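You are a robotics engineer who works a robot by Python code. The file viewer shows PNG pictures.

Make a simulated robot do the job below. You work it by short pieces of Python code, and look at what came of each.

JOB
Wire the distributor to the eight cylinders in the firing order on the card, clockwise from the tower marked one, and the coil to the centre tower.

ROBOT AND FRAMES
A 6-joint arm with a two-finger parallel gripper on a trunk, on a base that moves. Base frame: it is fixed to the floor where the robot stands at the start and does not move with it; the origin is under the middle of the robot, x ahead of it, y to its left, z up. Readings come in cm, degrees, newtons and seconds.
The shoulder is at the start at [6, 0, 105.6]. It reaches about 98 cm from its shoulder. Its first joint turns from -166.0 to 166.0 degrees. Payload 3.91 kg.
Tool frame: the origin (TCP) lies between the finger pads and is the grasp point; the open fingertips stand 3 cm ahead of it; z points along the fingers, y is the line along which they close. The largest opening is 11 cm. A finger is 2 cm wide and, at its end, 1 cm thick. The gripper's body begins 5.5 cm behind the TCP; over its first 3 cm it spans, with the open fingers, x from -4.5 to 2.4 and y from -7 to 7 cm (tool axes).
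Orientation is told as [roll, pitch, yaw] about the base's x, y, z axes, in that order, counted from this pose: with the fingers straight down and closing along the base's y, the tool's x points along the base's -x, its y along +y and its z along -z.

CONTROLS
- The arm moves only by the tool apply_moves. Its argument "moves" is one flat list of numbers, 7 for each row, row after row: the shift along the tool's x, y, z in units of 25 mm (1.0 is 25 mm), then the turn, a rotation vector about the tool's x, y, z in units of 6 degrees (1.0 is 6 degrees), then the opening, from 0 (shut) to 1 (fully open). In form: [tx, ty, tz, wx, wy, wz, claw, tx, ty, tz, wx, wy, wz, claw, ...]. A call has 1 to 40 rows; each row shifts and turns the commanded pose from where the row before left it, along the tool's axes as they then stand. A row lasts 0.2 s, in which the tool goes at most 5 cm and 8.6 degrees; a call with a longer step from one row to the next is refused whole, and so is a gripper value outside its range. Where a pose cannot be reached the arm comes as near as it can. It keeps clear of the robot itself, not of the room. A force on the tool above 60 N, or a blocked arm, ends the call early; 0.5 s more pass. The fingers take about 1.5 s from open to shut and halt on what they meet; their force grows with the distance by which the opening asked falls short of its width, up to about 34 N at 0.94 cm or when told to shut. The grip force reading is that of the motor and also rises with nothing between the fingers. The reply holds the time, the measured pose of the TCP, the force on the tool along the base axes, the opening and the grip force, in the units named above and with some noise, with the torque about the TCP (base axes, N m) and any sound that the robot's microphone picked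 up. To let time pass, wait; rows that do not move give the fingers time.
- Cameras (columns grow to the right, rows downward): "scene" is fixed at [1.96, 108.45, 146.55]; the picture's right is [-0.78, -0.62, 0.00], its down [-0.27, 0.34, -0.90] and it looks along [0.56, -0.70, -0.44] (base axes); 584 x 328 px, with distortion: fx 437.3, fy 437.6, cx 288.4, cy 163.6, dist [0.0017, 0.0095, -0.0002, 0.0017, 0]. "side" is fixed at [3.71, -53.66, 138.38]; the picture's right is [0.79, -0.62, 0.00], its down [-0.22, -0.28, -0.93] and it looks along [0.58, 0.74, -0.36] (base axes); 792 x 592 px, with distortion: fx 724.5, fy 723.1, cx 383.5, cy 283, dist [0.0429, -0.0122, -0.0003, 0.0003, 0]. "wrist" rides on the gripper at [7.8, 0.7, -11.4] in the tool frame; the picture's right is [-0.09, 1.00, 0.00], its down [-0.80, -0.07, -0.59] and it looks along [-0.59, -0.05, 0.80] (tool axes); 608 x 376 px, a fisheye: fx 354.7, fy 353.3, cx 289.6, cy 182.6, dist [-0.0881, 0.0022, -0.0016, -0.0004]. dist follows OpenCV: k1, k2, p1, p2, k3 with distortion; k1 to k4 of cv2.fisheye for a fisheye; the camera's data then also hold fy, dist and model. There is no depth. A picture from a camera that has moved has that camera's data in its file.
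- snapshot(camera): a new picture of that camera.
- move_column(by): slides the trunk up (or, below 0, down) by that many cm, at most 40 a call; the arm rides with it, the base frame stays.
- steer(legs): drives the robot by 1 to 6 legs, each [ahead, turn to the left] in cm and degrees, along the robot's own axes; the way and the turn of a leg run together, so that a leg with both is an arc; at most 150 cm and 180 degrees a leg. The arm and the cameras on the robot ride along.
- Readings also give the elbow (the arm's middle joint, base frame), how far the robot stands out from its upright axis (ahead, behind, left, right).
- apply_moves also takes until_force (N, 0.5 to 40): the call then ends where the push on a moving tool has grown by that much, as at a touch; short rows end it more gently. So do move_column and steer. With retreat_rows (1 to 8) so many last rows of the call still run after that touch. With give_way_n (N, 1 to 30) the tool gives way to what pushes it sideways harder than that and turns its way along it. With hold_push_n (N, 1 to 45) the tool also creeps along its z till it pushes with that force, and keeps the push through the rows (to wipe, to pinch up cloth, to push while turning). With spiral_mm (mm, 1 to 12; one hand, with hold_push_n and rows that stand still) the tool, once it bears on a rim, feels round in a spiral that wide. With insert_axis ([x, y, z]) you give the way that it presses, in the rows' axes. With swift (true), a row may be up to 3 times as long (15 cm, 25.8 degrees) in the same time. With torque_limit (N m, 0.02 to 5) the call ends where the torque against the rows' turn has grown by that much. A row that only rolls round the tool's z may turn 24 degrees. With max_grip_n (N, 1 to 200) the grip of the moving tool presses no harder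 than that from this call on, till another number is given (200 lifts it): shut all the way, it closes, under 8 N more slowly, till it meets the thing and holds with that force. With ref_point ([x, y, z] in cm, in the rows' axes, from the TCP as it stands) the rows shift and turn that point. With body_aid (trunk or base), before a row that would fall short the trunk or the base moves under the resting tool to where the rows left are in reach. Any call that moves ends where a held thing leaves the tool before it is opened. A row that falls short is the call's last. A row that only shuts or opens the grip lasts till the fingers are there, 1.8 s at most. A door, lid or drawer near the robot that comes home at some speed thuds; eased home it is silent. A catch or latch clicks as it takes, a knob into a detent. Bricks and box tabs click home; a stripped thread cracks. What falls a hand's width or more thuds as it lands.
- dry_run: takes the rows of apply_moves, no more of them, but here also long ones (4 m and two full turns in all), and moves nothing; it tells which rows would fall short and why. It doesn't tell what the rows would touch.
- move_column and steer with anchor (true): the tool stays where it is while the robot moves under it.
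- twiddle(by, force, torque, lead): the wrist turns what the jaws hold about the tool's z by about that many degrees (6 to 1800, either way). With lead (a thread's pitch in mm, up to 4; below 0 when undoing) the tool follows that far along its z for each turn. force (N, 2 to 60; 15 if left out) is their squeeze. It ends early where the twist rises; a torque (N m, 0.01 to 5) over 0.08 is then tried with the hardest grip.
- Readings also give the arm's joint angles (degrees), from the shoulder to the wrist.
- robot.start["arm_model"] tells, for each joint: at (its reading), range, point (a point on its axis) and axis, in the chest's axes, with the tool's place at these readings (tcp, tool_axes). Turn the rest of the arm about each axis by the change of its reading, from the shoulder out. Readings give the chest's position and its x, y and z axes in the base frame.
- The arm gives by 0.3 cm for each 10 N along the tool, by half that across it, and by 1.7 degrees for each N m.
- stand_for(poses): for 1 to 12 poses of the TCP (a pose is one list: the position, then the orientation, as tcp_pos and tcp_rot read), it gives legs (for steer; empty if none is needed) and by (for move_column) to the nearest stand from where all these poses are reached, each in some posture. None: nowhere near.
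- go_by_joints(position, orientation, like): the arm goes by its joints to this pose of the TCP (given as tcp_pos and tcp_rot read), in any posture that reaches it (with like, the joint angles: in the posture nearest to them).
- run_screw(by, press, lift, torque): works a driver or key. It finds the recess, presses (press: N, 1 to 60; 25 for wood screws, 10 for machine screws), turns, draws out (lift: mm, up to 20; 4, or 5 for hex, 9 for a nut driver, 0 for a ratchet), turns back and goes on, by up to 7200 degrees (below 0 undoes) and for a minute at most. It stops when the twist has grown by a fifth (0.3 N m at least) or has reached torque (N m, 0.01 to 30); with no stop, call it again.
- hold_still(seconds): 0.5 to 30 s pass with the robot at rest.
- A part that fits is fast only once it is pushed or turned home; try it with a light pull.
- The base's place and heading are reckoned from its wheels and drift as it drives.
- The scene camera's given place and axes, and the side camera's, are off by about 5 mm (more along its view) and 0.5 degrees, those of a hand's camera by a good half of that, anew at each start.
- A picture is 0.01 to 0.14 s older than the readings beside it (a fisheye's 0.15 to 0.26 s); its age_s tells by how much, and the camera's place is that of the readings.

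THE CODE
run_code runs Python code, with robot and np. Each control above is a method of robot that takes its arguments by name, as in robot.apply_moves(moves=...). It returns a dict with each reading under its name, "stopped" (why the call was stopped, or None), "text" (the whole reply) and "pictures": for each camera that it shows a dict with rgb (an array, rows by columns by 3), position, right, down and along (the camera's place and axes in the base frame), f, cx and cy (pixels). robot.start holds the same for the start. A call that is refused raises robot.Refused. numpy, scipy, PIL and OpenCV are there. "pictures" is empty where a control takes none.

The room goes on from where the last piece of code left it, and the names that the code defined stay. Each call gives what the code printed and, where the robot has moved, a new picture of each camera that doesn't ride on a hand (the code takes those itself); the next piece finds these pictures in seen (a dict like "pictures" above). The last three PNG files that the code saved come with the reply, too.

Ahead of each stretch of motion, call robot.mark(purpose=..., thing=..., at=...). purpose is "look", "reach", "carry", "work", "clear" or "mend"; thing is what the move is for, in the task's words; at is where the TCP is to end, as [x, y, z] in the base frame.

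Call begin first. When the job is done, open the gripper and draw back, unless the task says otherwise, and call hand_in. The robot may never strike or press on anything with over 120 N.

Request:
begin()

```text
The code runs in /workdir/runs/start0.
t: 0.0
tcp_pos: [46.14, -17.67, 116.46]
tcp_rot: [0.0, 0.0, 0.0]
ft_force: [0.1, 0.3, -1.9]
wrist_torque: [-0.05, 0.04, -0.02]
opening: 11.0
grip_force: 0.1
joint angles: [23.8, 5.5, 0.0, 102.8, 0.0, 71.6, -23.8]
elbow: [13.08, -3.03, 144.91]
trunk travel left (down, up): [-48.1, 12.9]
robot x, y, heading: [0.05, -0.14, 0.0]
stands out: [51.3, 26.0, 26.3, 26.3]
chest position: [0.06, -0.02, 105.51]
chest axes: [[1.0, 0.0, -0.0001], [0.0, 1.0, 0.0], [0.0001, 0.0, 1.0]]
at 0 s; pictures: scene, side
```

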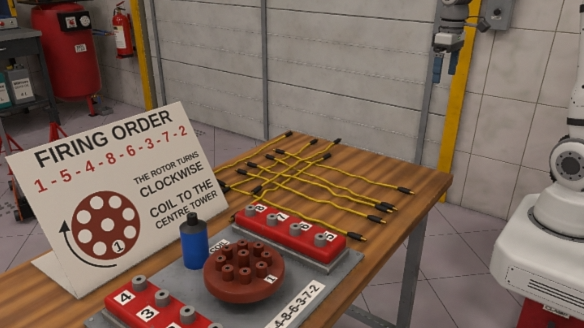

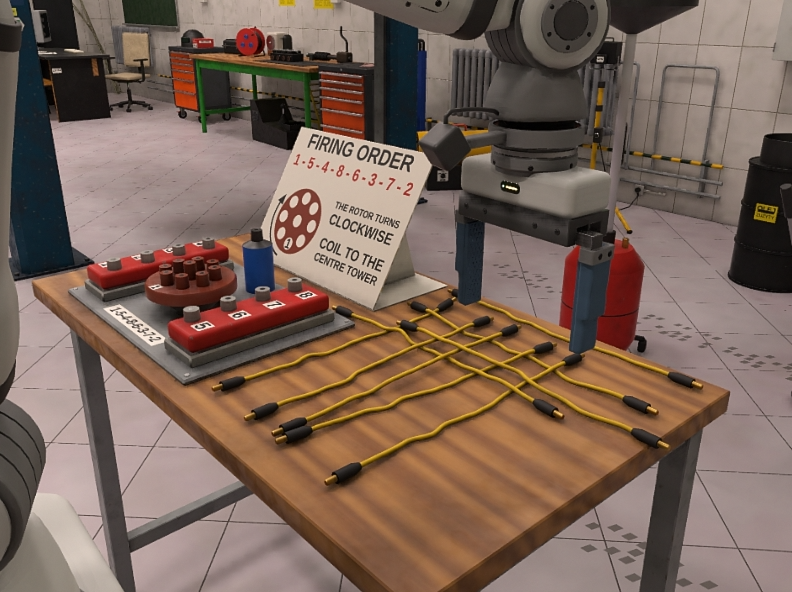

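```python
import cv2, os, json
from PIL import Image
print(os.getcwd())
s=robot.start
print({k:(v if k!='pictures' else None) for k,v in s.items()})
for k,p in s['pictures'].items():
    print(k,{a:b for a,b in p.items() if a!='rgb'})
r=robot.snapshot(camera='wrist')
print(r['text'])
p=r['pictures']['wrist']
print({a:b for a,b in p.items() if a!='rgb'})
W0=p
Image.fromarray(p['rgb']).resize((1216,752),Image.LANCZOS).save('w.png')
Image.fromarray(s['pictures']['scene']['rgb']).resize((584*3,328*3),Image.LANCZOS).save('sc.png')
Image.fromarray(s['pictures']['side']['rgb'][200:520,20:760]).resize((740*2,320*2),Image.LANCZOS).save('sd.png')
```

```text
/workdir/runs/start0
{'stopped': None, 'text': 't: 0.0\ntcp_pos: [46.14, -17.67, 116.46]\ntcp_rot: [0.0, 0.0, 0.0]\nft_force: [0.1, 0.3, -1.9]\nwrist_torque: [-0.05, 0.04, -0.02]\nopening: 11.0\ngrip_force: 0.1\njoint angles: [23.8, 5.5, 0.0, 102.8, 0.0, 71.6, -23.8]\nelbow: [13.08, -3.03, 144.91]\ntrunk travel left (down, up): [-48.1, 12.9]\nrobot x, y, heading: [0.05, -0.14, 0.0]\nstands out: [51.3, 26.0, 26.3, 26.3]\nchest position: [0.06, -0.02, 105.51]\nchest axes: [[1.0, 0.0, -0.0001], [0.0, 1.0, 0.0], [0.0001, 0.0, 1.0]]', 't': 0.0, 'tcp_pos': [46.14, -17.67, 116.46], 'tcp_rot': [0.0, 0.0, 0.0], 'ft_force': [0.1, 0.3, -1.9], 'wrist_torque': [-0.05, 0.04, -0.02], 'opening': 11.0, 'grip_force': 0.1, 'joint angles': [23.8, 5.5, 0.0, 102.8, 0.0, 71.6, -23.8], 'elbow': [13.08, -3.03, 144.91], 'trunk travel left (down, up)': [-48.1, 12.9], 'robot x, y, heading': [0.05, -0.14, 0.0], 'stands out': [51.3, 26.0, 26.3, 26.3], 'chest position': [0.06, -0.02, 105.51], 'chest axes': [[1.0, 0.0, -0.0001], [0.0, 1.0, 0.0], [0.0001, 0.0, 1.0]], 'pictures': None, 'arm_model': {'at': [23.84, 5.5, 0.0, 102.85, 0.0, 71.64, -23.84], 'range':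 [[-164.0, 164.0], [-84.0, 118.0], [0.0, 0.0], [2.0, 147.0], [-164.0, 164.0], [-115.0, 115.0], [-172.0, 172.0]], 'point': [[5.99, 0.0, -15.98], [5.99, 0.0, 0.02], [7.04, -0.47, 11.96], [12.94, -3.07, 39.47], [24.31, -8.09, 39.33], [46.15, -17.74, 31.41], [46.15, -17.74, 24.41]], 'axis': [[0.0001, 0.0, -1.0], [0.4041, 0.9147, 0.0], [0.0, 0.0, 0.0], [0.4041, 0.9147, 0.0], [0.8682, -0.3835, -0.3148], [0.4041, 0.9147, 0.0], [0.0001, 0.0, -1.0]], 'slides': [False, False, False, False, False, False, False], 'tcp': [46.15, -17.74, 10.91], 'tool_axes': [[-1.0, 0.0, -0.0001], [0.0, 1.0, 0.0], [0.0001, 0.0, -1.0]]}}
scene {'position': array([  1.96, 108.45, 146.55]), 'right': array([-0.7836, -0.6212,  0.    ]), 'down': array([-0.2726,  0.3439, -0.8986]), 'along': array([ 0.5582, -0.7041, -0.4388]), 'f': 437.3, 'cx': 288.4, 'cy': 163.6, 'fy': 437.6, 'dist': array([ 0.0017,  0.0095, -0.0002,  0.0017,  0.    ]), 'model': 'radial', 'age_s': 0.053}
wrist {'position': array([ 38.4 , -17.11, 127.95]), 'right': array([ 8.87e-02,  9.96e-01, -5.00e-04]), 'down': array([ 0.8007, -0.0711,  0.5949]), 'along': array([ 0.5925, -0.0531, -0.8038]), 'f': 354.7, 'cx': 289.6, 'cy': 182.6, 'fy': 353.3, 'dist': array([-0.0881,  0.0022, -0.0016, -0.0004]), 'model': 'fisheye', 'age_s': 0.199}
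side {'position': array([  3.71, -53.66, 138.38]), 'right': array([ 0.7876, -0.6162,  0.    ]), 'down': array([-0.2205, -0.2818, -0.9338]), 'along': array([ 0.5754,  0.7355, -0.3578]), 'f': 724.5, 'cx': 383.5, 'cy': 283.0, 'fy': 723.1, 'dist': array([ 0.0429, -0.0122, -0.0003,  0.0003,  0.    ]), 'model': 'radial', 'age_s': 0.104}
taken
{'position': array([ 38.4 , -17.11, 127.95]), 'right': array([ 8.87e-02,  9.96e-01, -5.00e-04]), 'down': array([ 0.8007, -0.0711,  0.5949]), 'along': array([ 0.5925, -0.0531, -0.8038]), 'f': 354.7, 'cx': 289.6, 'cy': 182.6, 'fy': 353.3, 'dist': array([-0.0881,  0.0022, -0.0016, -0.0004]), 'model': 'fisheye', 'age_s': 0.199}
at 0 s; pictures: w.png, sc.png, sd.png
```

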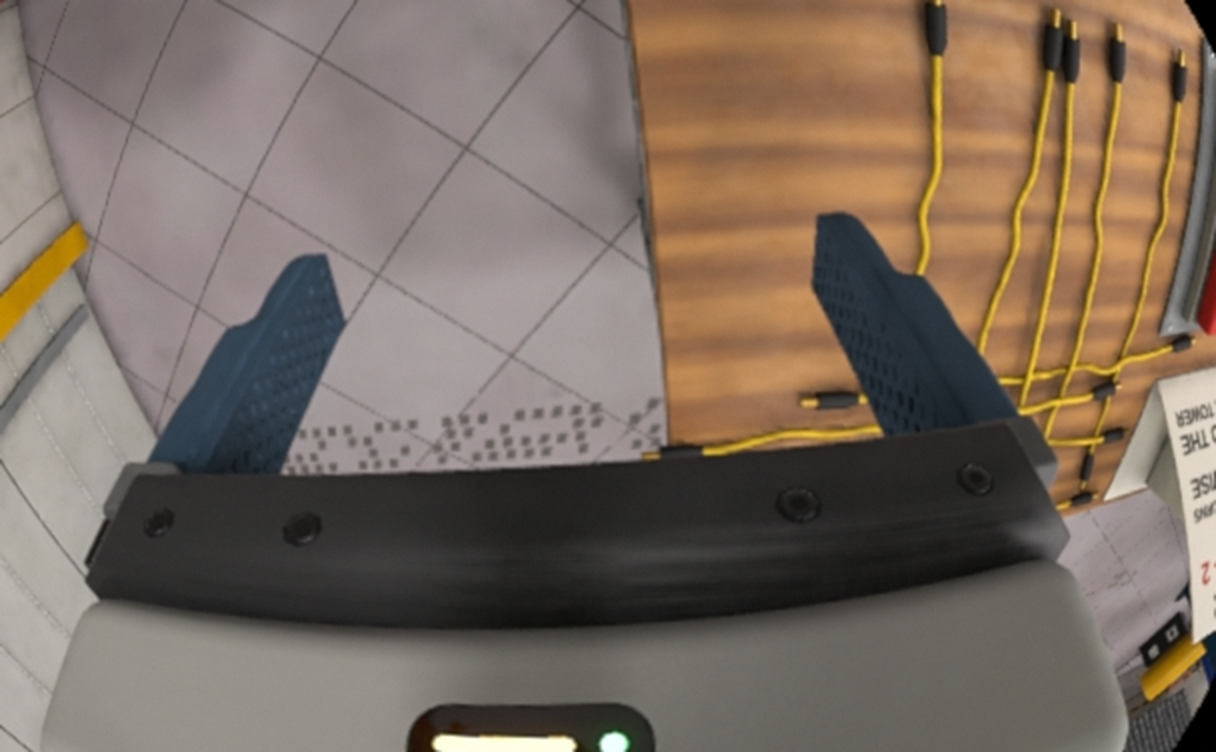

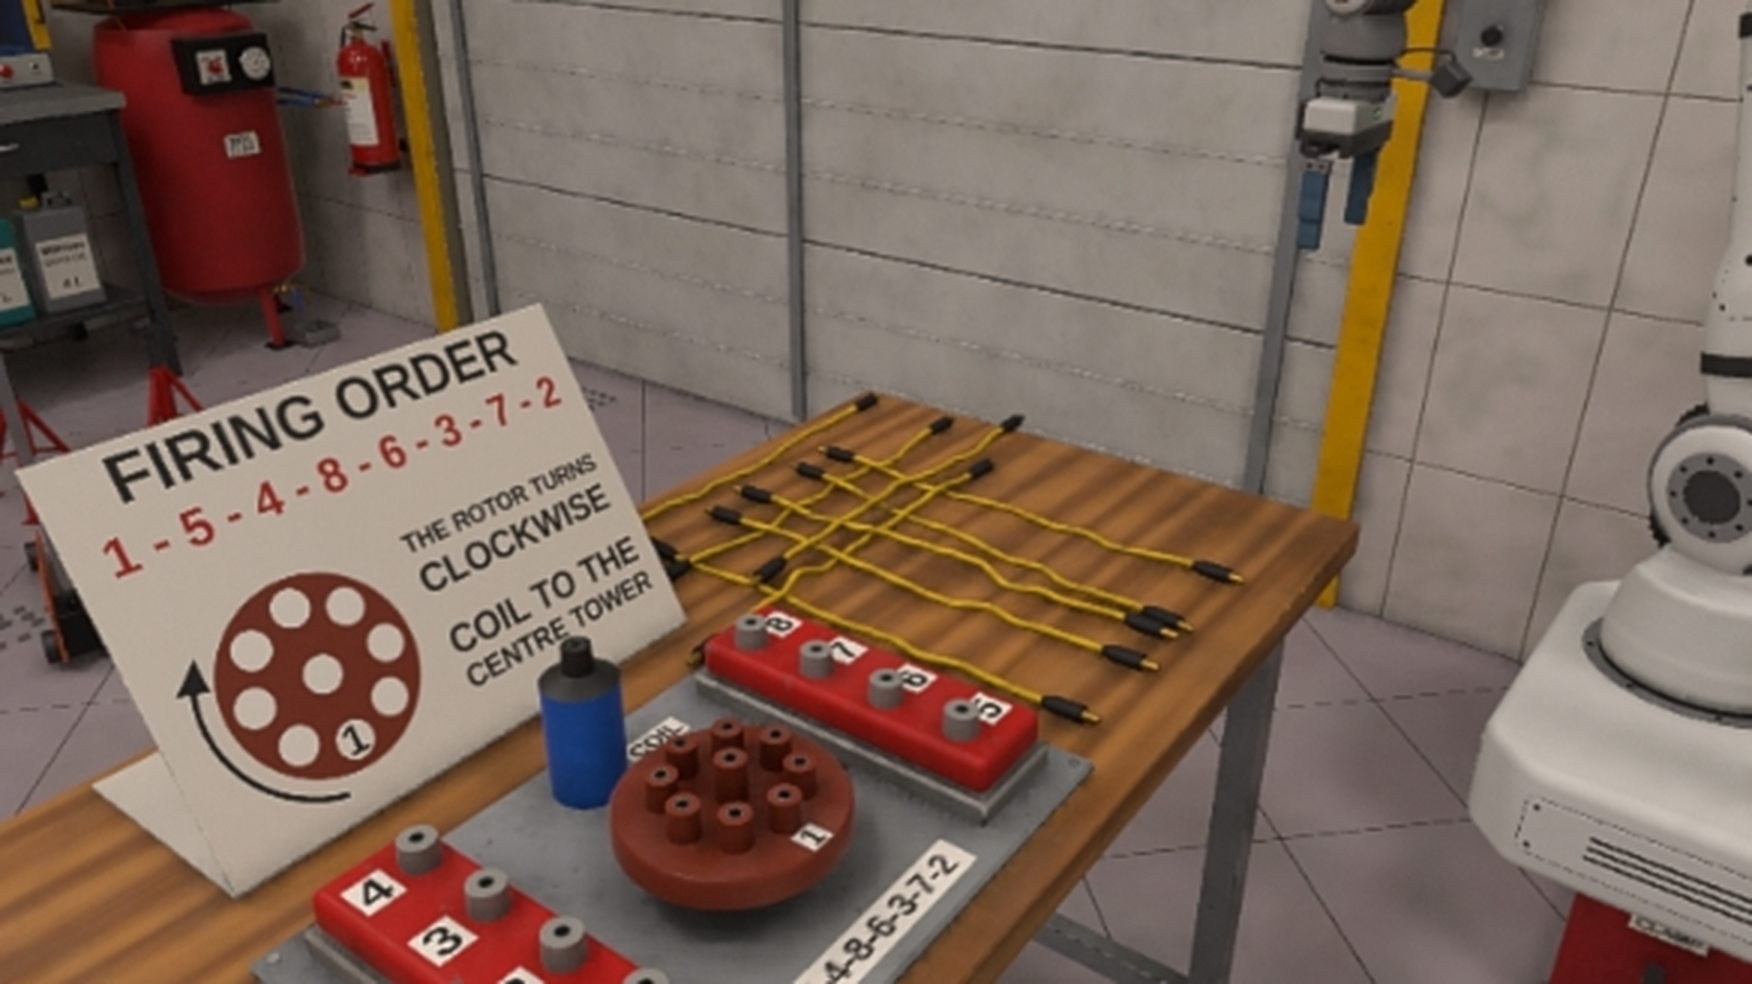

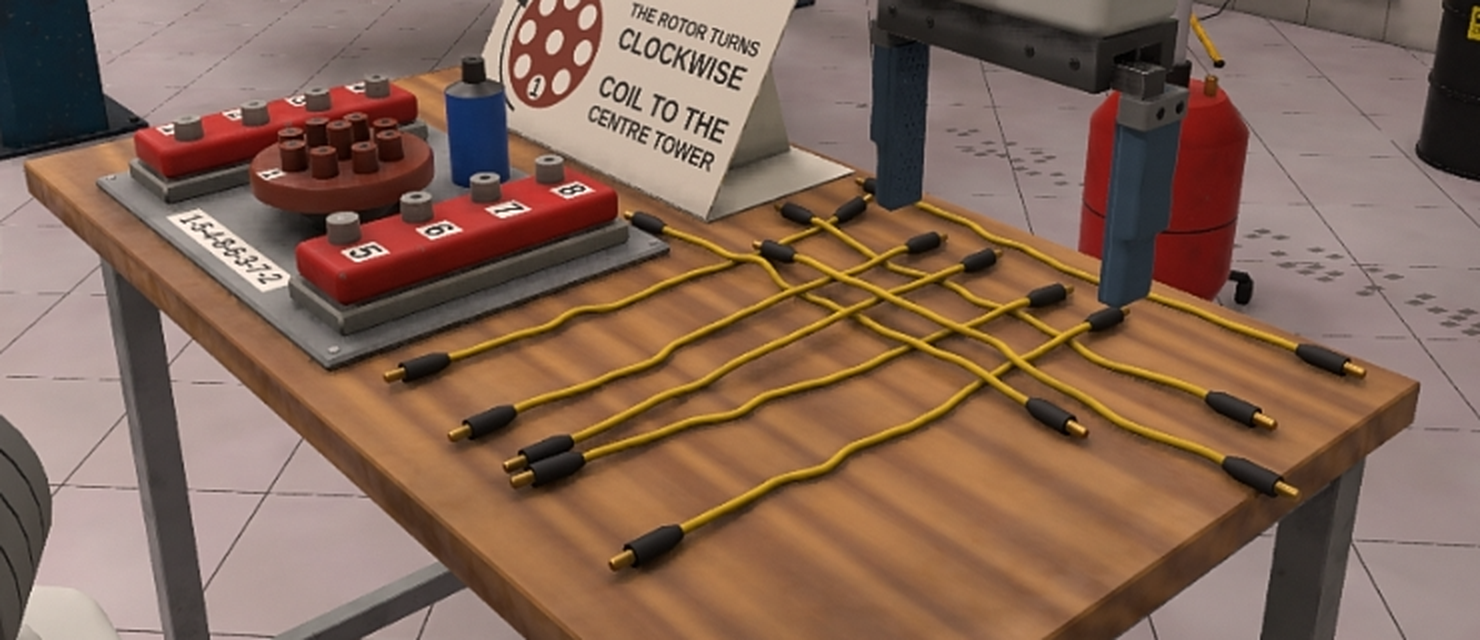

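```python
import time
from scipy.spatial.transform import Rotation as Rot
from scipy.optimize import least_squares
def camR(p): return np.array([p['right'],p['down'],p['along']],float)
def Kmat(p): return np.array([[p['f'],0,p['cx']],[0,p['fy'],p['cy']],[0,0,1.]])
def ray(p,uv):
    uv=np.array(uv,float).reshape(-1,1,2)
    if p['model']=='fisheye': n=cv2.fisheye.undistortPoints(uv,Kmat(p),np.array(p['dist'],float))
    else: n=cv2.undistortPoints(uv,Kmat(p),np.array(p['dist'],float))
    n=n.reshape(-1,2); d=np.c_[n,np.ones(len(n))]@camR(p)
    d/=np.linalg.norm(d,axis=1)[:,None]
    return d[0] if len(d)==1 else d
def proj(p,X):
    X=np.array(X,float).reshape(-1,3)
    c=(X-p['position'])@camR(p).T
    if p['model']=='fisheye':
        r=np.hypot(c[:,0],c[:,1]); th=np.arctan2(r,c[:,2]); k=p['dist']
        td=th*(1+k[0]*th**2+k[1]*th**4+k[2]*th**6+k[3]*th**8)
        s=td/np.maximum(r,1e-12)
        uv=np.c_[p['f']*c[:,0]*s+p['cx'],p['fy']*c[:,1]*s+p['cy']]
    else:
        uv=cv2.projectPoints(c.reshape(-1,1,3),np.zeros(3),np.zeros(3),Kmat(p),np.array(p['dist'],float))[0].reshape(-1,2)
    return uv[0] if len(uv)==1 else uv
def onz(p,uv,z):
    d=ray(p,uv); o=np.array(p['position'],float)
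    if d.ndim==1: return o+d*(z-o[2])/d[2]
    return o+d*((z-o[2])/d[:,2])[:,None]
def tri(obs):
    A=np.zeros((3,3));b=np.zeros(3)
    for p,uv in obs:
        d=ray(p,uv);M=np.eye(3)-np.outer(d,d);A+=M;b+=M@p['position']
    X=np.linalg.solve(A,b)
    return X,[np.round(proj(p,X)-np.array(uv),1) for p,uv in obs]
def crop(p,box,sc,name,grid=10,pts=None):
    img=p['rgb'] if isinstance(p,dict) else p
    x0,y0,x1,y1=box
    M=np.array([[sc,0,-x0*sc],[0,sc,-y0*sc]],float)
    o=cv2.warpAffine(np.ascontiguousarray(img),M,(int((x1-x0)*sc),int((y1-y0)*sc)),flags=cv2.INTER_CUBIC)
    if grid:
        for x in range(int(np.ceil(x0/grid))*grid,int(x1),grid):
            X=int((x-x0)*sc);cv2.line(o,(X,0),(X,8),(0,255,255),1);cv2.putText(o,str(x),(X+2,20),0,0.4,(0,255,255),1)
        for y in range(int(np.ceil(y0/grid))*grid,int(y1),grid):
            Y=int((y-y0)*sc);cv2.line(o,(0,Y),(8,Y),(0,255,255),1);cv2.putText(o,str(y),(10,Y+4),0,0.4,(0,255,255),1)
    if pts is not None:
        for u,v in np.array(pts).reshape(-1,2):
            cv2.drawMarker(o,(int(round((u-x0)*sc)),int(round((v-y0)*sc))),(0,255,0),cv2.MARKER_CROSS,9,1)
    if name: Image.fromarray(o).save(name)
    return o
def avg(cam,n=6):
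    ps=[robot.snapshot(camera=cam)['pictures'][cam] for i in range(n)]
    q=dict(ps[-1]); q['rgb']=np.mean([x['rgb'].astype(float) for x in ps],0).round().astype(np.uint8)
    for k in ['position','right','down','along']: q[k]=np.mean([x[k] for x in ps],0)
    return q
t0=time.time()
SC0=avg('scene');SD0=avg('side');W0=avg('wrist')
print(time.time()-t0)
crop(SC0,(90,188,370,328),5,'a.png',20)
crop(SD0,(70,220,350,390),5,'b.png',20)
crop(SD0,(320,280,720,460),4,'c.png',20)
print(robot.snapshot(camera='side').keys())
```

```text
19.13892889022827
dict_keys(['stopped', 'text', 'taken', 'pictures'])
at 0 s; pictures: a.png, b.png, c.png
```

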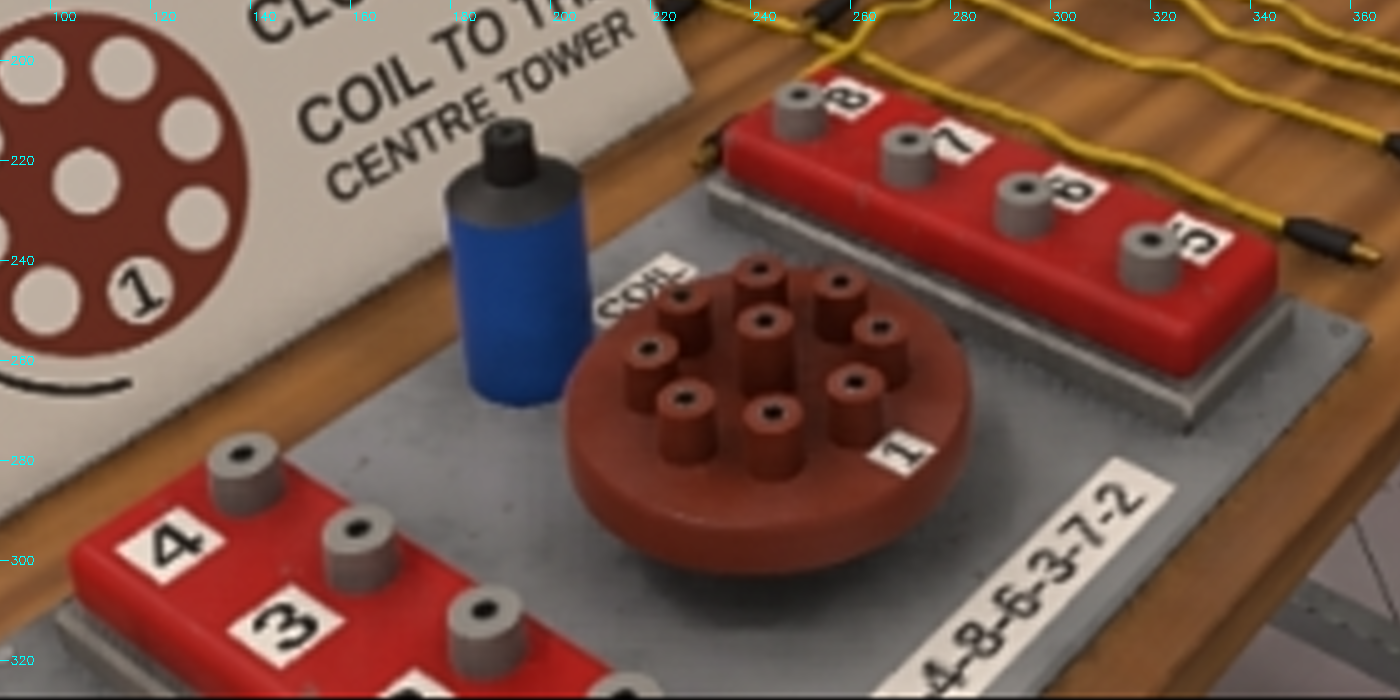

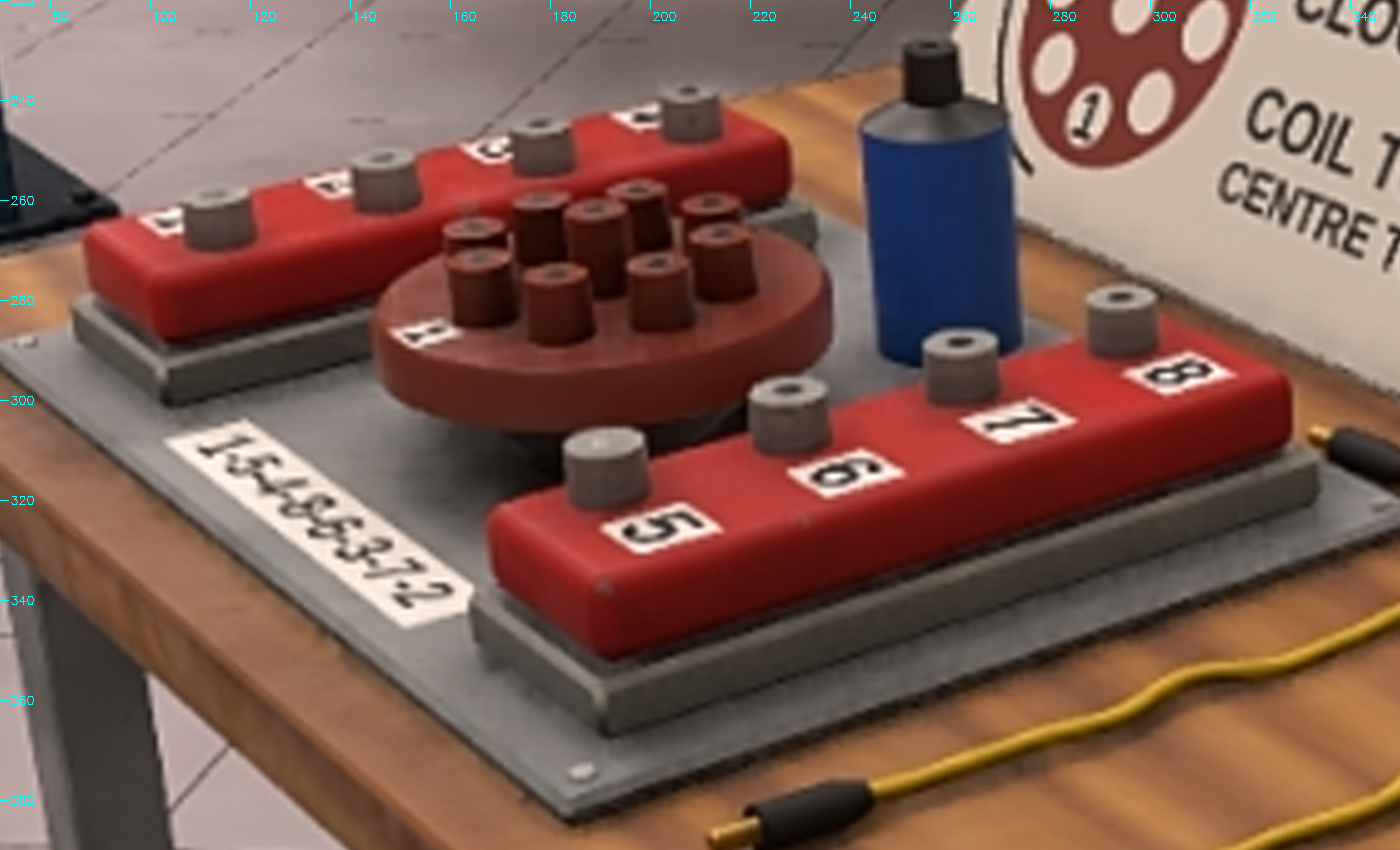

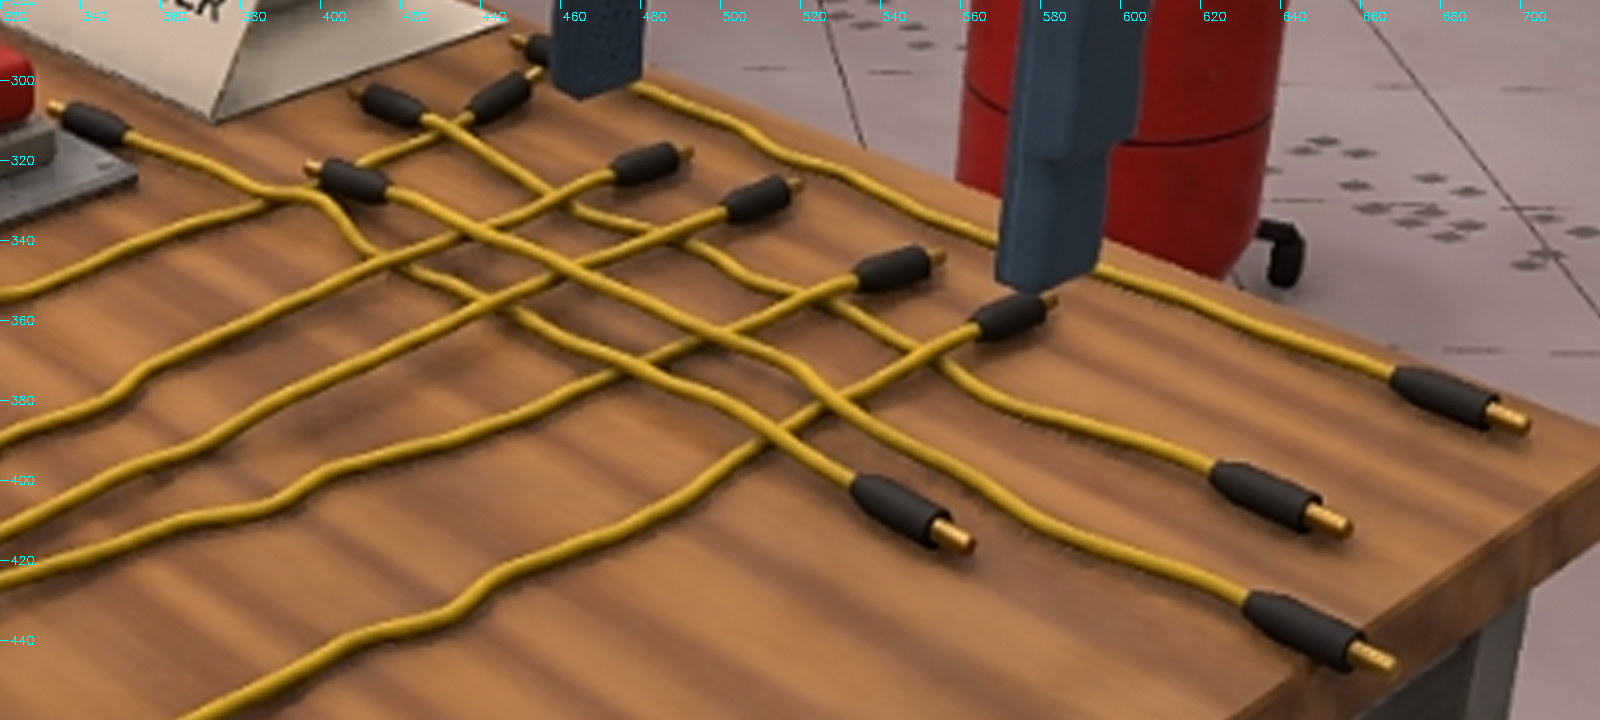

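```python
np.set_printoptions(precision=2,suppress=True,linewidth=150)
scS={'8':(250,207),'7':(271.6,215.8),'6':(295,225.4),'5':(320.2,235.8),'4':(138.2,278.8),'3':(161.6,293.8),'2':(187,310),'1':(214.6,327.4),'coil':(191.4,214.2),'Z':(243,252.2),'A':(261,264.4),'B':(244.6,270.6),'C':(227.2,267.8),'D':(219.8,257.6),'E':(226.2,247),'F':(241.8,241.8),'G':(258,244.4),'H':(266,253.6)}
sdS={'5':(190.8,308.2),'6':(227.6,297.8),'7':(262,288.4),'8':(294.2,279.4),'1':(113.2,259.2),'2':(146.6,251.6),'3':(178.2,244.8),'4':(207.8,238.4),'coil':(255.8,229.4),'Z':(188.8,261.8),'A':(165.8,271.6),'H':(181.2,274.6),'G':(201.6,272.6),'F':(214.2,266.6),'E':(212.2,260.6),'D':(197.4,257.6),'C':(178,259.8),'B':(164.8,265.4)}
S0={}
for k in scS:
    X,e=tri([(SC0,scS[k]),(SD0,sdS[k])]);S0[k]=X;print(k,X,e)
crop(SC0,(200,120,460,250),6,'a.png',20)
crop(SD0,(190,360,430,500),6,'b.png',20)
crop(W0,(300,0,608,270),4,'c.png',20)
```

```text
8 [62.5  46.79 94.21] [array([-1.4, -2.7]), array([-2.2,  3.5])]
7 [56.19 46.58 94.2 ] [array([-1.5, -2.6]), array([-2.3,  3.3])]
6 [49.84 46.37 94.21] [array([-1.7, -2.6]), array([-2.6,  3.3])]
5 [43.49 46.16 94.17] [array([-1.9, -2.6]), array([-2.8,  3.1])]
4 [61.19 77.29 94.36] [array([-1.5, -2.7]), array([-1.6,  2.3])]
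3 [54.85 77.04 94.34] [array([-1.7, -2.9]), array([-1.8,  2.3])]
2 [48.49 76.82 94.34] [array([-1.8, -2.9]), array([-1.9,  2.2])]
1 [42.19 76.58 94.31] [array([-1.7, -2.5]), array([-1.8,  1.8])]
coil [63.99 62.1  99.26] [array([-1.3, -2.7]), array([-1.6,  2.8])]
Z [50.33 61.67 96.03] [array([-1.7, -2.7]), array([-2.1,  2.7])]
A [46.   61.53 95.24] [array([-1.8, -2.7]), array([-2.3,  2.6])]
B [47.13 64.66 95.25] [array([-1.8, -2.7]), array([-2.2,  2.5])]
C [50.15 66.04 95.25] [array([-1.7, -2.8]), array([-2.1,  2.6])]
D [53.32 64.86 95.29] [array([-1.7, -2.8]), array([-2. ,  2.7])]
E [54.74 61.8  95.26] [array([-1.6, -2.7]), array([-2. ,  2.7])]
F [53.59 58.66 95.24] [array([-1.6, -2.7]), array([-2.1,  2.9])]
G [50.57 57.27 95.2 ] [array([-1.7, -2.7]), array([-2.3,  2.9])]
H [47.44 58.5  95.21] [array([-1.8, -2.8]), array([-2.4,  2.9])]
at 0 s; pictures: a.png, b.png, c.png
```

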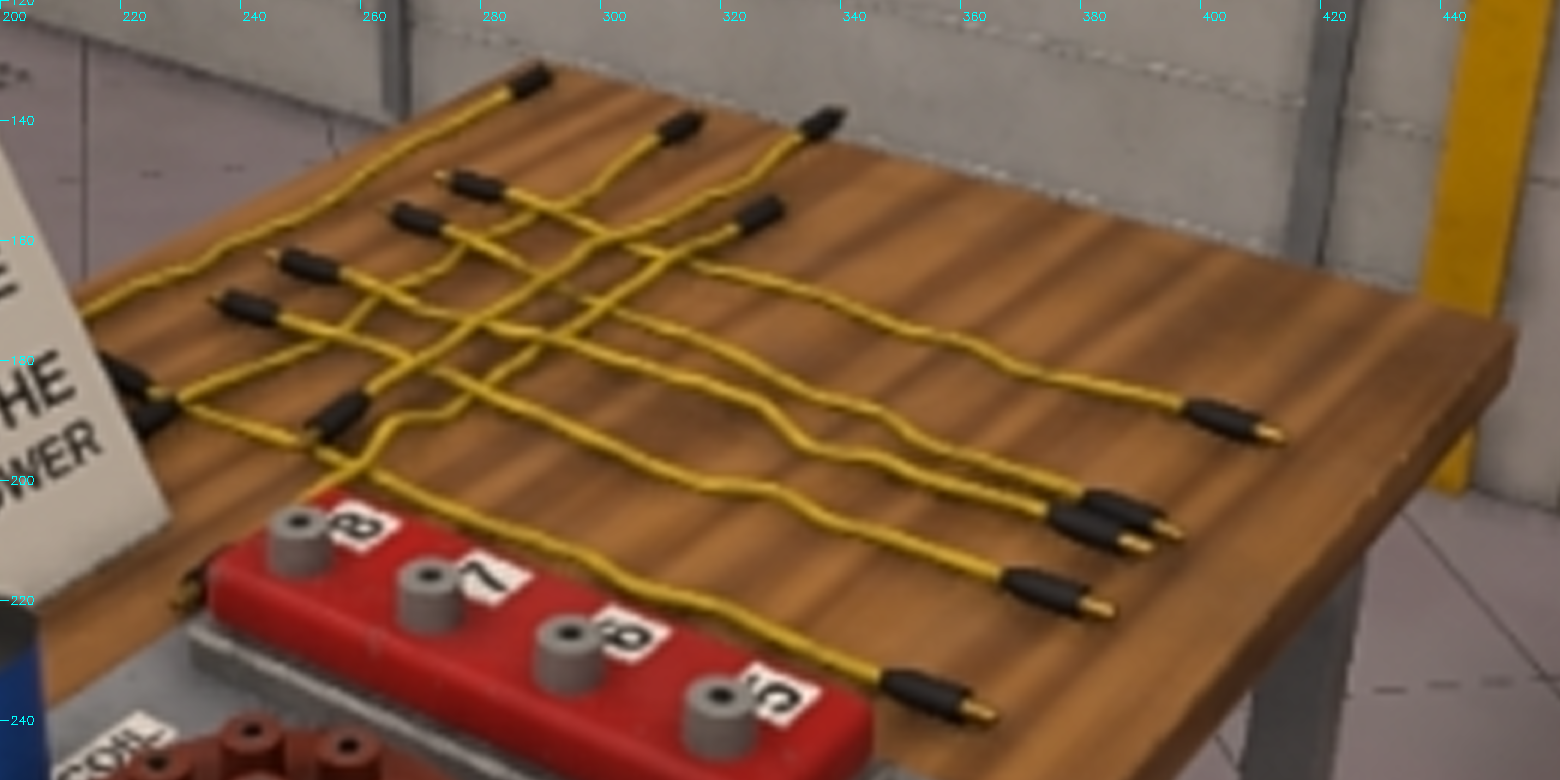

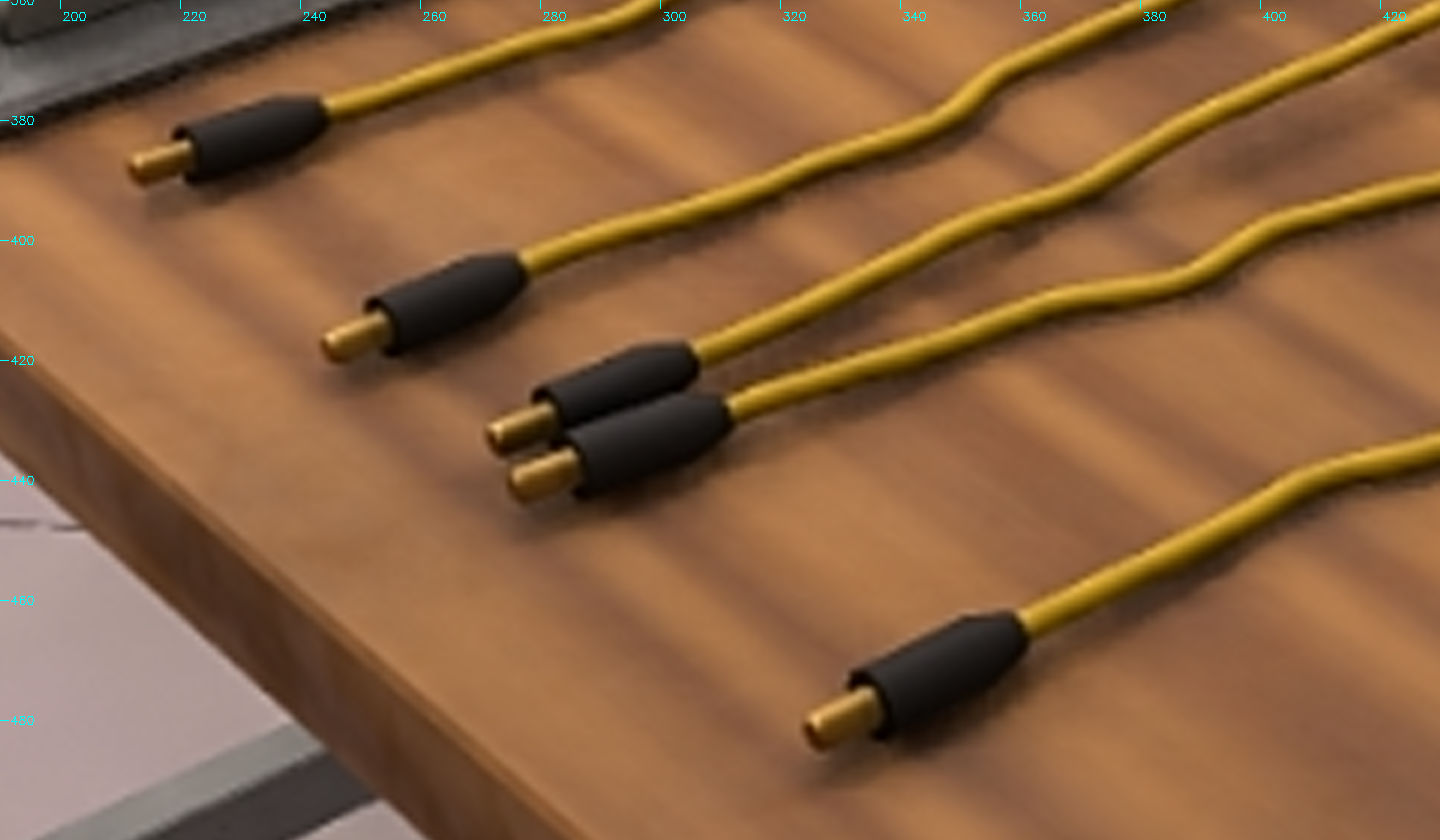

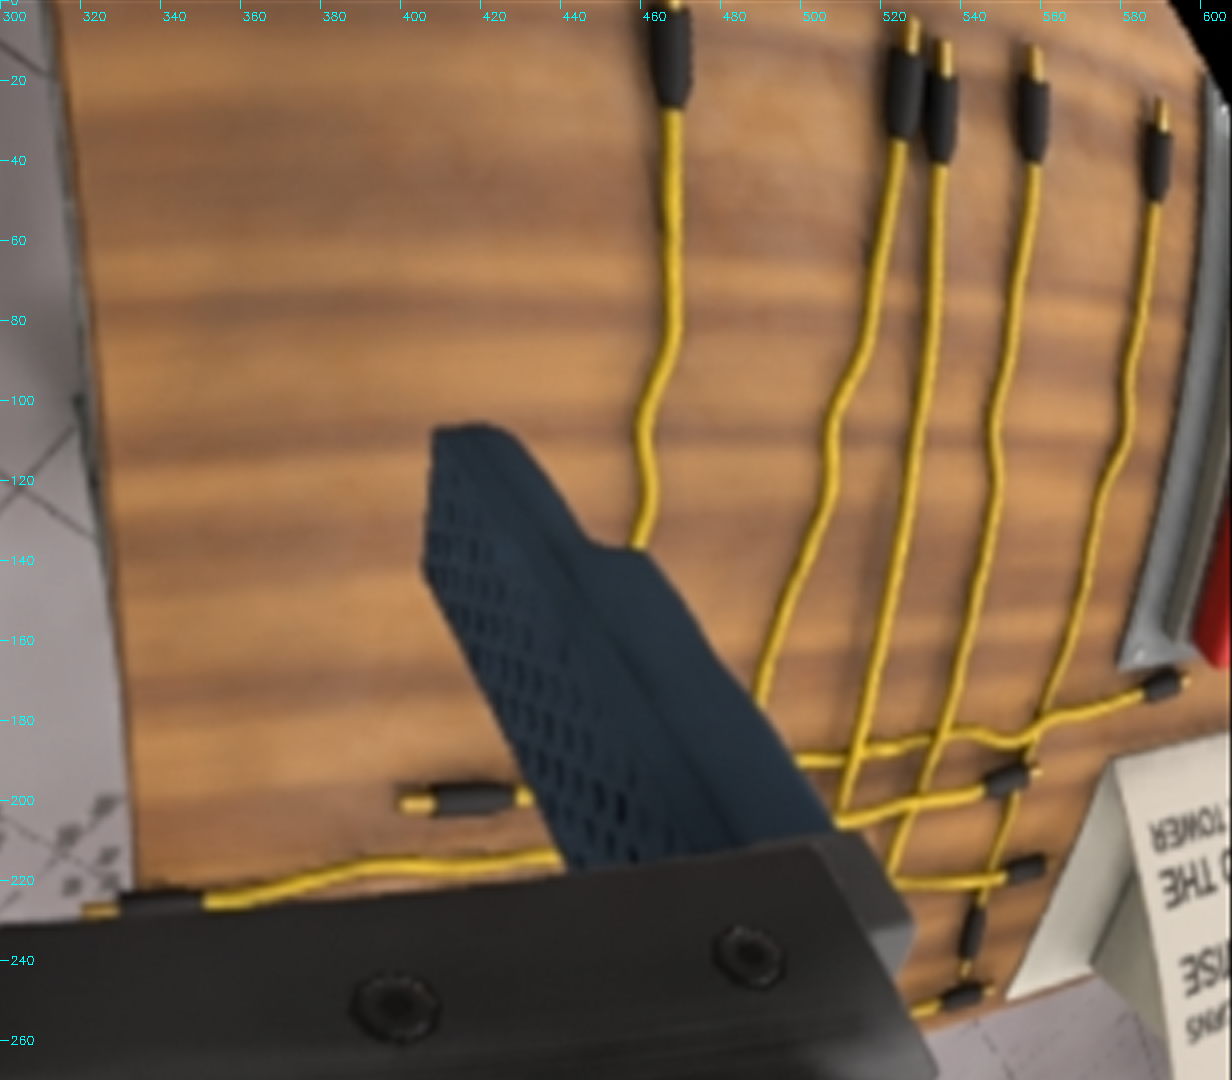

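```python
sdP={'X1n_t':(212.7,388.5),'X1n_b':(244.7,378.5),'X2n_t':(245.3,418.2),'X2n_b':(277.8,404.5),'X3n_t':(272.7,433),'X3n_b':(306.3,419.2),'X4n_t':(276.5,441.2),'X4n_b':(311.8,428),'X5n_t':(326,482.5),'X5n_b':(360.8,464),
'X1f_t':(455,298),'X1f_b':(437.5,309.2),'X2f_t':(492.5,318),'X2f_b':(473,324),'X3f_t':(520,325.8),'X3f_b':(501,333.2),'X4f_t':(555.5,344),'X4f_b':(534,350),'X5f_t':(583.8,354.5),'X5f_b':(564,362.8),
'Y1l_t':(332.5,306.5),'Y1l_b':(351.8,313.5),'Y2l_t':(397,321.5),'Y2l_b':(416.8,328.2),'Y3l_t':(407.8,302.8),'Y3l_b':(426,309),'Y4l_t':(448.2,290),
'Y1r_t':(562,416),'Y1r_b':(533.5,400.8),'Y2r_t':(667.8,446.8),'Y2r_b':(631.8,430.2),'Y3r_t':(656.5,411.8),'Y3r_b':(623,397.5),'Y4r_t':(701,386.2),'Y4r_b':(668.2,374.2),
'cardFR':(373.2,310.2),'cardTR':(432,160),'cardTL':(302,127),'tabFarR':(729,392),'lab1':(154.6,286.8),'plateNR':(184,381)}
scP={'X1n_t':(365.3,239),'X1n_b':(346.8,233.3),'X2n_t':(385,221.7),'X2n_b':(367,216.2),'X3n_t':(391.7,211.2),'X3n_b':(374.7,205.7),'X4n_t':(396.7,209),'X4n_b':(380.5,202.8),'X5n_t':(413.5,192.7),'X5n_b':(397.2,188),
'X2f_t':(234.7,170.2),'X2f_b':(246.5,173),'X3f_t':(244.7,162.5),'X3f_b':(256.8,165.5),'X4f_b':(274.2,157.8),'X5f_t':(272.7,149.3),'X5f_b':(284.2,152.2),'X1f_b':(225,185.2),'Y1l_t':(230,220.7),'Y2l_t':(251.7,192.8),'Y2l_b':(261,186),'Y3l_b':(229.5,187.3),'Y1r_b':(323,158.2),'Y2r_b':(333.3,143),'Y3r_b':(309.8,143),'Y4r_b':(285,135.5),
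'cardFR':(228.3,206.5),'cardTR':(180,101),'cardTL':(5,156),'tabFarR':(289.5,130),'lab1':(270.2,278.4),'plateNR':(363.5,255.5)}
wP={'X1n_t':(590.2,24.8),'X1n_b':(589,50.8),'X2n_t':(558.8,11.8),'X2n_b':(558.5,41.2),'X3n_t':(536.2,10.2),'X3n_b':(535.2,41.5),'X4n_t':(528.2,4.8),'X4n_b':(525,35.2),'X5n_b':(468.5,27.2),
'Y1l_t':(596.8,170.2),'Y1l_b':(586,173),'Y2l_t':(559.8,192.8),'Y2l_b':(546,197.2),'Y3l_b':(551.2,219.5),'Y4l_b':(535,251),'Y4l_t':(548.2,247.2),'X1f_b':(545.5,226),'X1f_t':(541,243.8),'Y1r_t':(400.5,201),'Y1r_b':(429.5,199.2),'Y2r_t':(320.8,227.8),'Y2r_b':(351.2,225.8),'cardFR':(578.8,190.5)}
def adj(p,d):
    q=dict(p);R=Rot.from_rotvec(np.radians(d[3:6])).as_matrix()
    q['position']=np.array(p['position'])+d[:3]
    for k in ['right','down','along']: q[k]=R@np.array(p[k])
    return q
obs=[dict(scS,**scP),dict(sdS,**sdP),wP];cams=[SC0,SD0,W0]
names=[k for k in set().union(*obs) if sum(k in o for o in obs)>=2];names.sort()
X0=np.array([tri([(c,o[k]) for c,o in zip(cams,obs) if k in o])[0] for k in names])
def res(x):
    d=x[:18].reshape(3,6);X=x[18:].reshape(-1,3);r=[]
    for i,(c,o) in enumerate(zip(cams,obs)):
        ks=[j for j,k in enumerate(names) if k in o]
        r.append(((proj(adj(c,d[i]),X[ks])-np.array([o[names[j]] for j in ks]))/0.5).ravel())
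    sg=np.array([[.5]*3+[.5]*3,[.5]*3+[.5]*3,[.3]*3+[.3]*3])
    r.append((d/sg).ravel())
    ring=[names.index(k) for k in '12345678'];r.append((X[ring,2]-X[ring,2].mean())/0.03)
    return np.concatenate(r)
so=least_squares(res,np.r_[np.zeros(18),X0.ravel()],loss='soft_l1')
D0=so.x[:18].reshape(3,6);print(D0,np.sqrt(np.mean(so.fun**2)))
P0=dict(zip(names,so.x[18:].reshape(-1,3)))
for k in names: print(k,P0[k])
for k in names:
    if k.endswith('_t') and k[:-1]+'b' in P0: print(k,np.linalg.norm(P0[k]-P0[k[:-1]+'b']).round(2),end='; ')
SC=adj(SC0,D0[0]);SD=adj(SD0,D0[1])
crop(SD0,(400,60,660,370),4,'a.png',20)
crop(SC0,(400,0,584,328),4,'b.png',20)
crop(SD0,(0,250,330,592),3,'c.png',20)
```

```text
[[ 0.17 -0.12  0.24 -0.31 -0.17  0.29]
 [-0.75  0.02  0.18 -0.16  0.06 -0.24]
 [ 0.1   0.04 -0.16 -0.    0.06  0.24]] 0.5713865264252443
1 [42.37 76.32 94.42]
2 [48.68 76.61 94.42]
3 [55.05 76.87 94.42]
4 [61.42 77.16 94.43]
5 [43.64 45.93 94.42]
6 [50.02 46.21 94.43]
7 [56.39 46.46 94.42]
8 [62.74 46.7  94.43]
A [46.17 61.31 95.4 ]
B [47.3  64.46 95.4 ]
C [50.33 65.86 95.39]
D [53.51 64.7  95.44]
E [54.93 61.65 95.42]
F [53.78 58.51 95.42]
G [50.75 57.1  95.39]
H [47.61 58.31 95.39]
X1f_b [84.59 34.14 87.31]
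X1f_t [89.07 34.36 88.31]
X1n_b [45.16 32.54 87.28]
X1n_t [40.12 32.31 87.53]
X2f_b [84.65 25.21 87.61]
X2f_t [89.56 25.38 87.28]
X2n_b [45.15 23.06 87.35]
X2n_t [40.13 22.8  87.32]
X3f_b [85.57 19.64 87.68]
X3f_t [90.52 19.94 87.48]
X3n_b [46.13 17.4  87.41]
X3n_t [41.1  17.35 87.38]
X4f_b [84.94 12.08 87.74]
X4n_b [45.52 15.15 87.41]
X4n_t [40.62 15.6  87.32]
X5f_b [85.32  6.53 87.64]
X5f_t [90.26  6.65 87.45]
X5n_b [45.75  4.91 87.49]
X5n_t [40.78  4.8  87.28]
Y1l_b [70.27 40.49 88.19]
Y1l_t [70.25 46.31 87.52]
Y1r_b [73.14  1.99 87.55]
Y1r_t [73.05 -2.94 87.55]
Y2l_b [75.36 29.08 88.05]
Y2l_t [74.79 33.48 87.92]
Y2r_b [ 77.35 -10.57  87.56]
Y2r_t [ 77.35 -15.49  87.67]
Y3l_b [82.3  34.64 87.76]
Y3r_b [83.39 -5.08 87.65]
Y4l_t [91.55 38.75 87.9 ]
Y4r_b [94.43 -5.08 87.62]
Z [50.51 61.5  96.2 ]
cardFR [75.72 41.5  87.08]
cardTL [ 88.7   83.83 113.07]
cardTR [ 89.97  42.5  112.35]
coil [64.21 62.04 99.42]
lab1 [43.97 61.27 93.2 ]
plateNR [37.96 37.38 87.24]
tabFarR [ 98.16 -12.34  86.63]
X1f_t 4.59; X1n_t 5.05; X2f_t 4.92; X2n_t 5.02; X3f_t 4.97; X3n_t 5.02; X4n_t 4.93; X5f_t 4.94; X5n_t 4.98; Y1l_t 5.86; Y1r_t 4.94; Y2l_t 4.44; Y2r_t 4.92;
at 0 s; pictures: a.png, b.png, c.png
```

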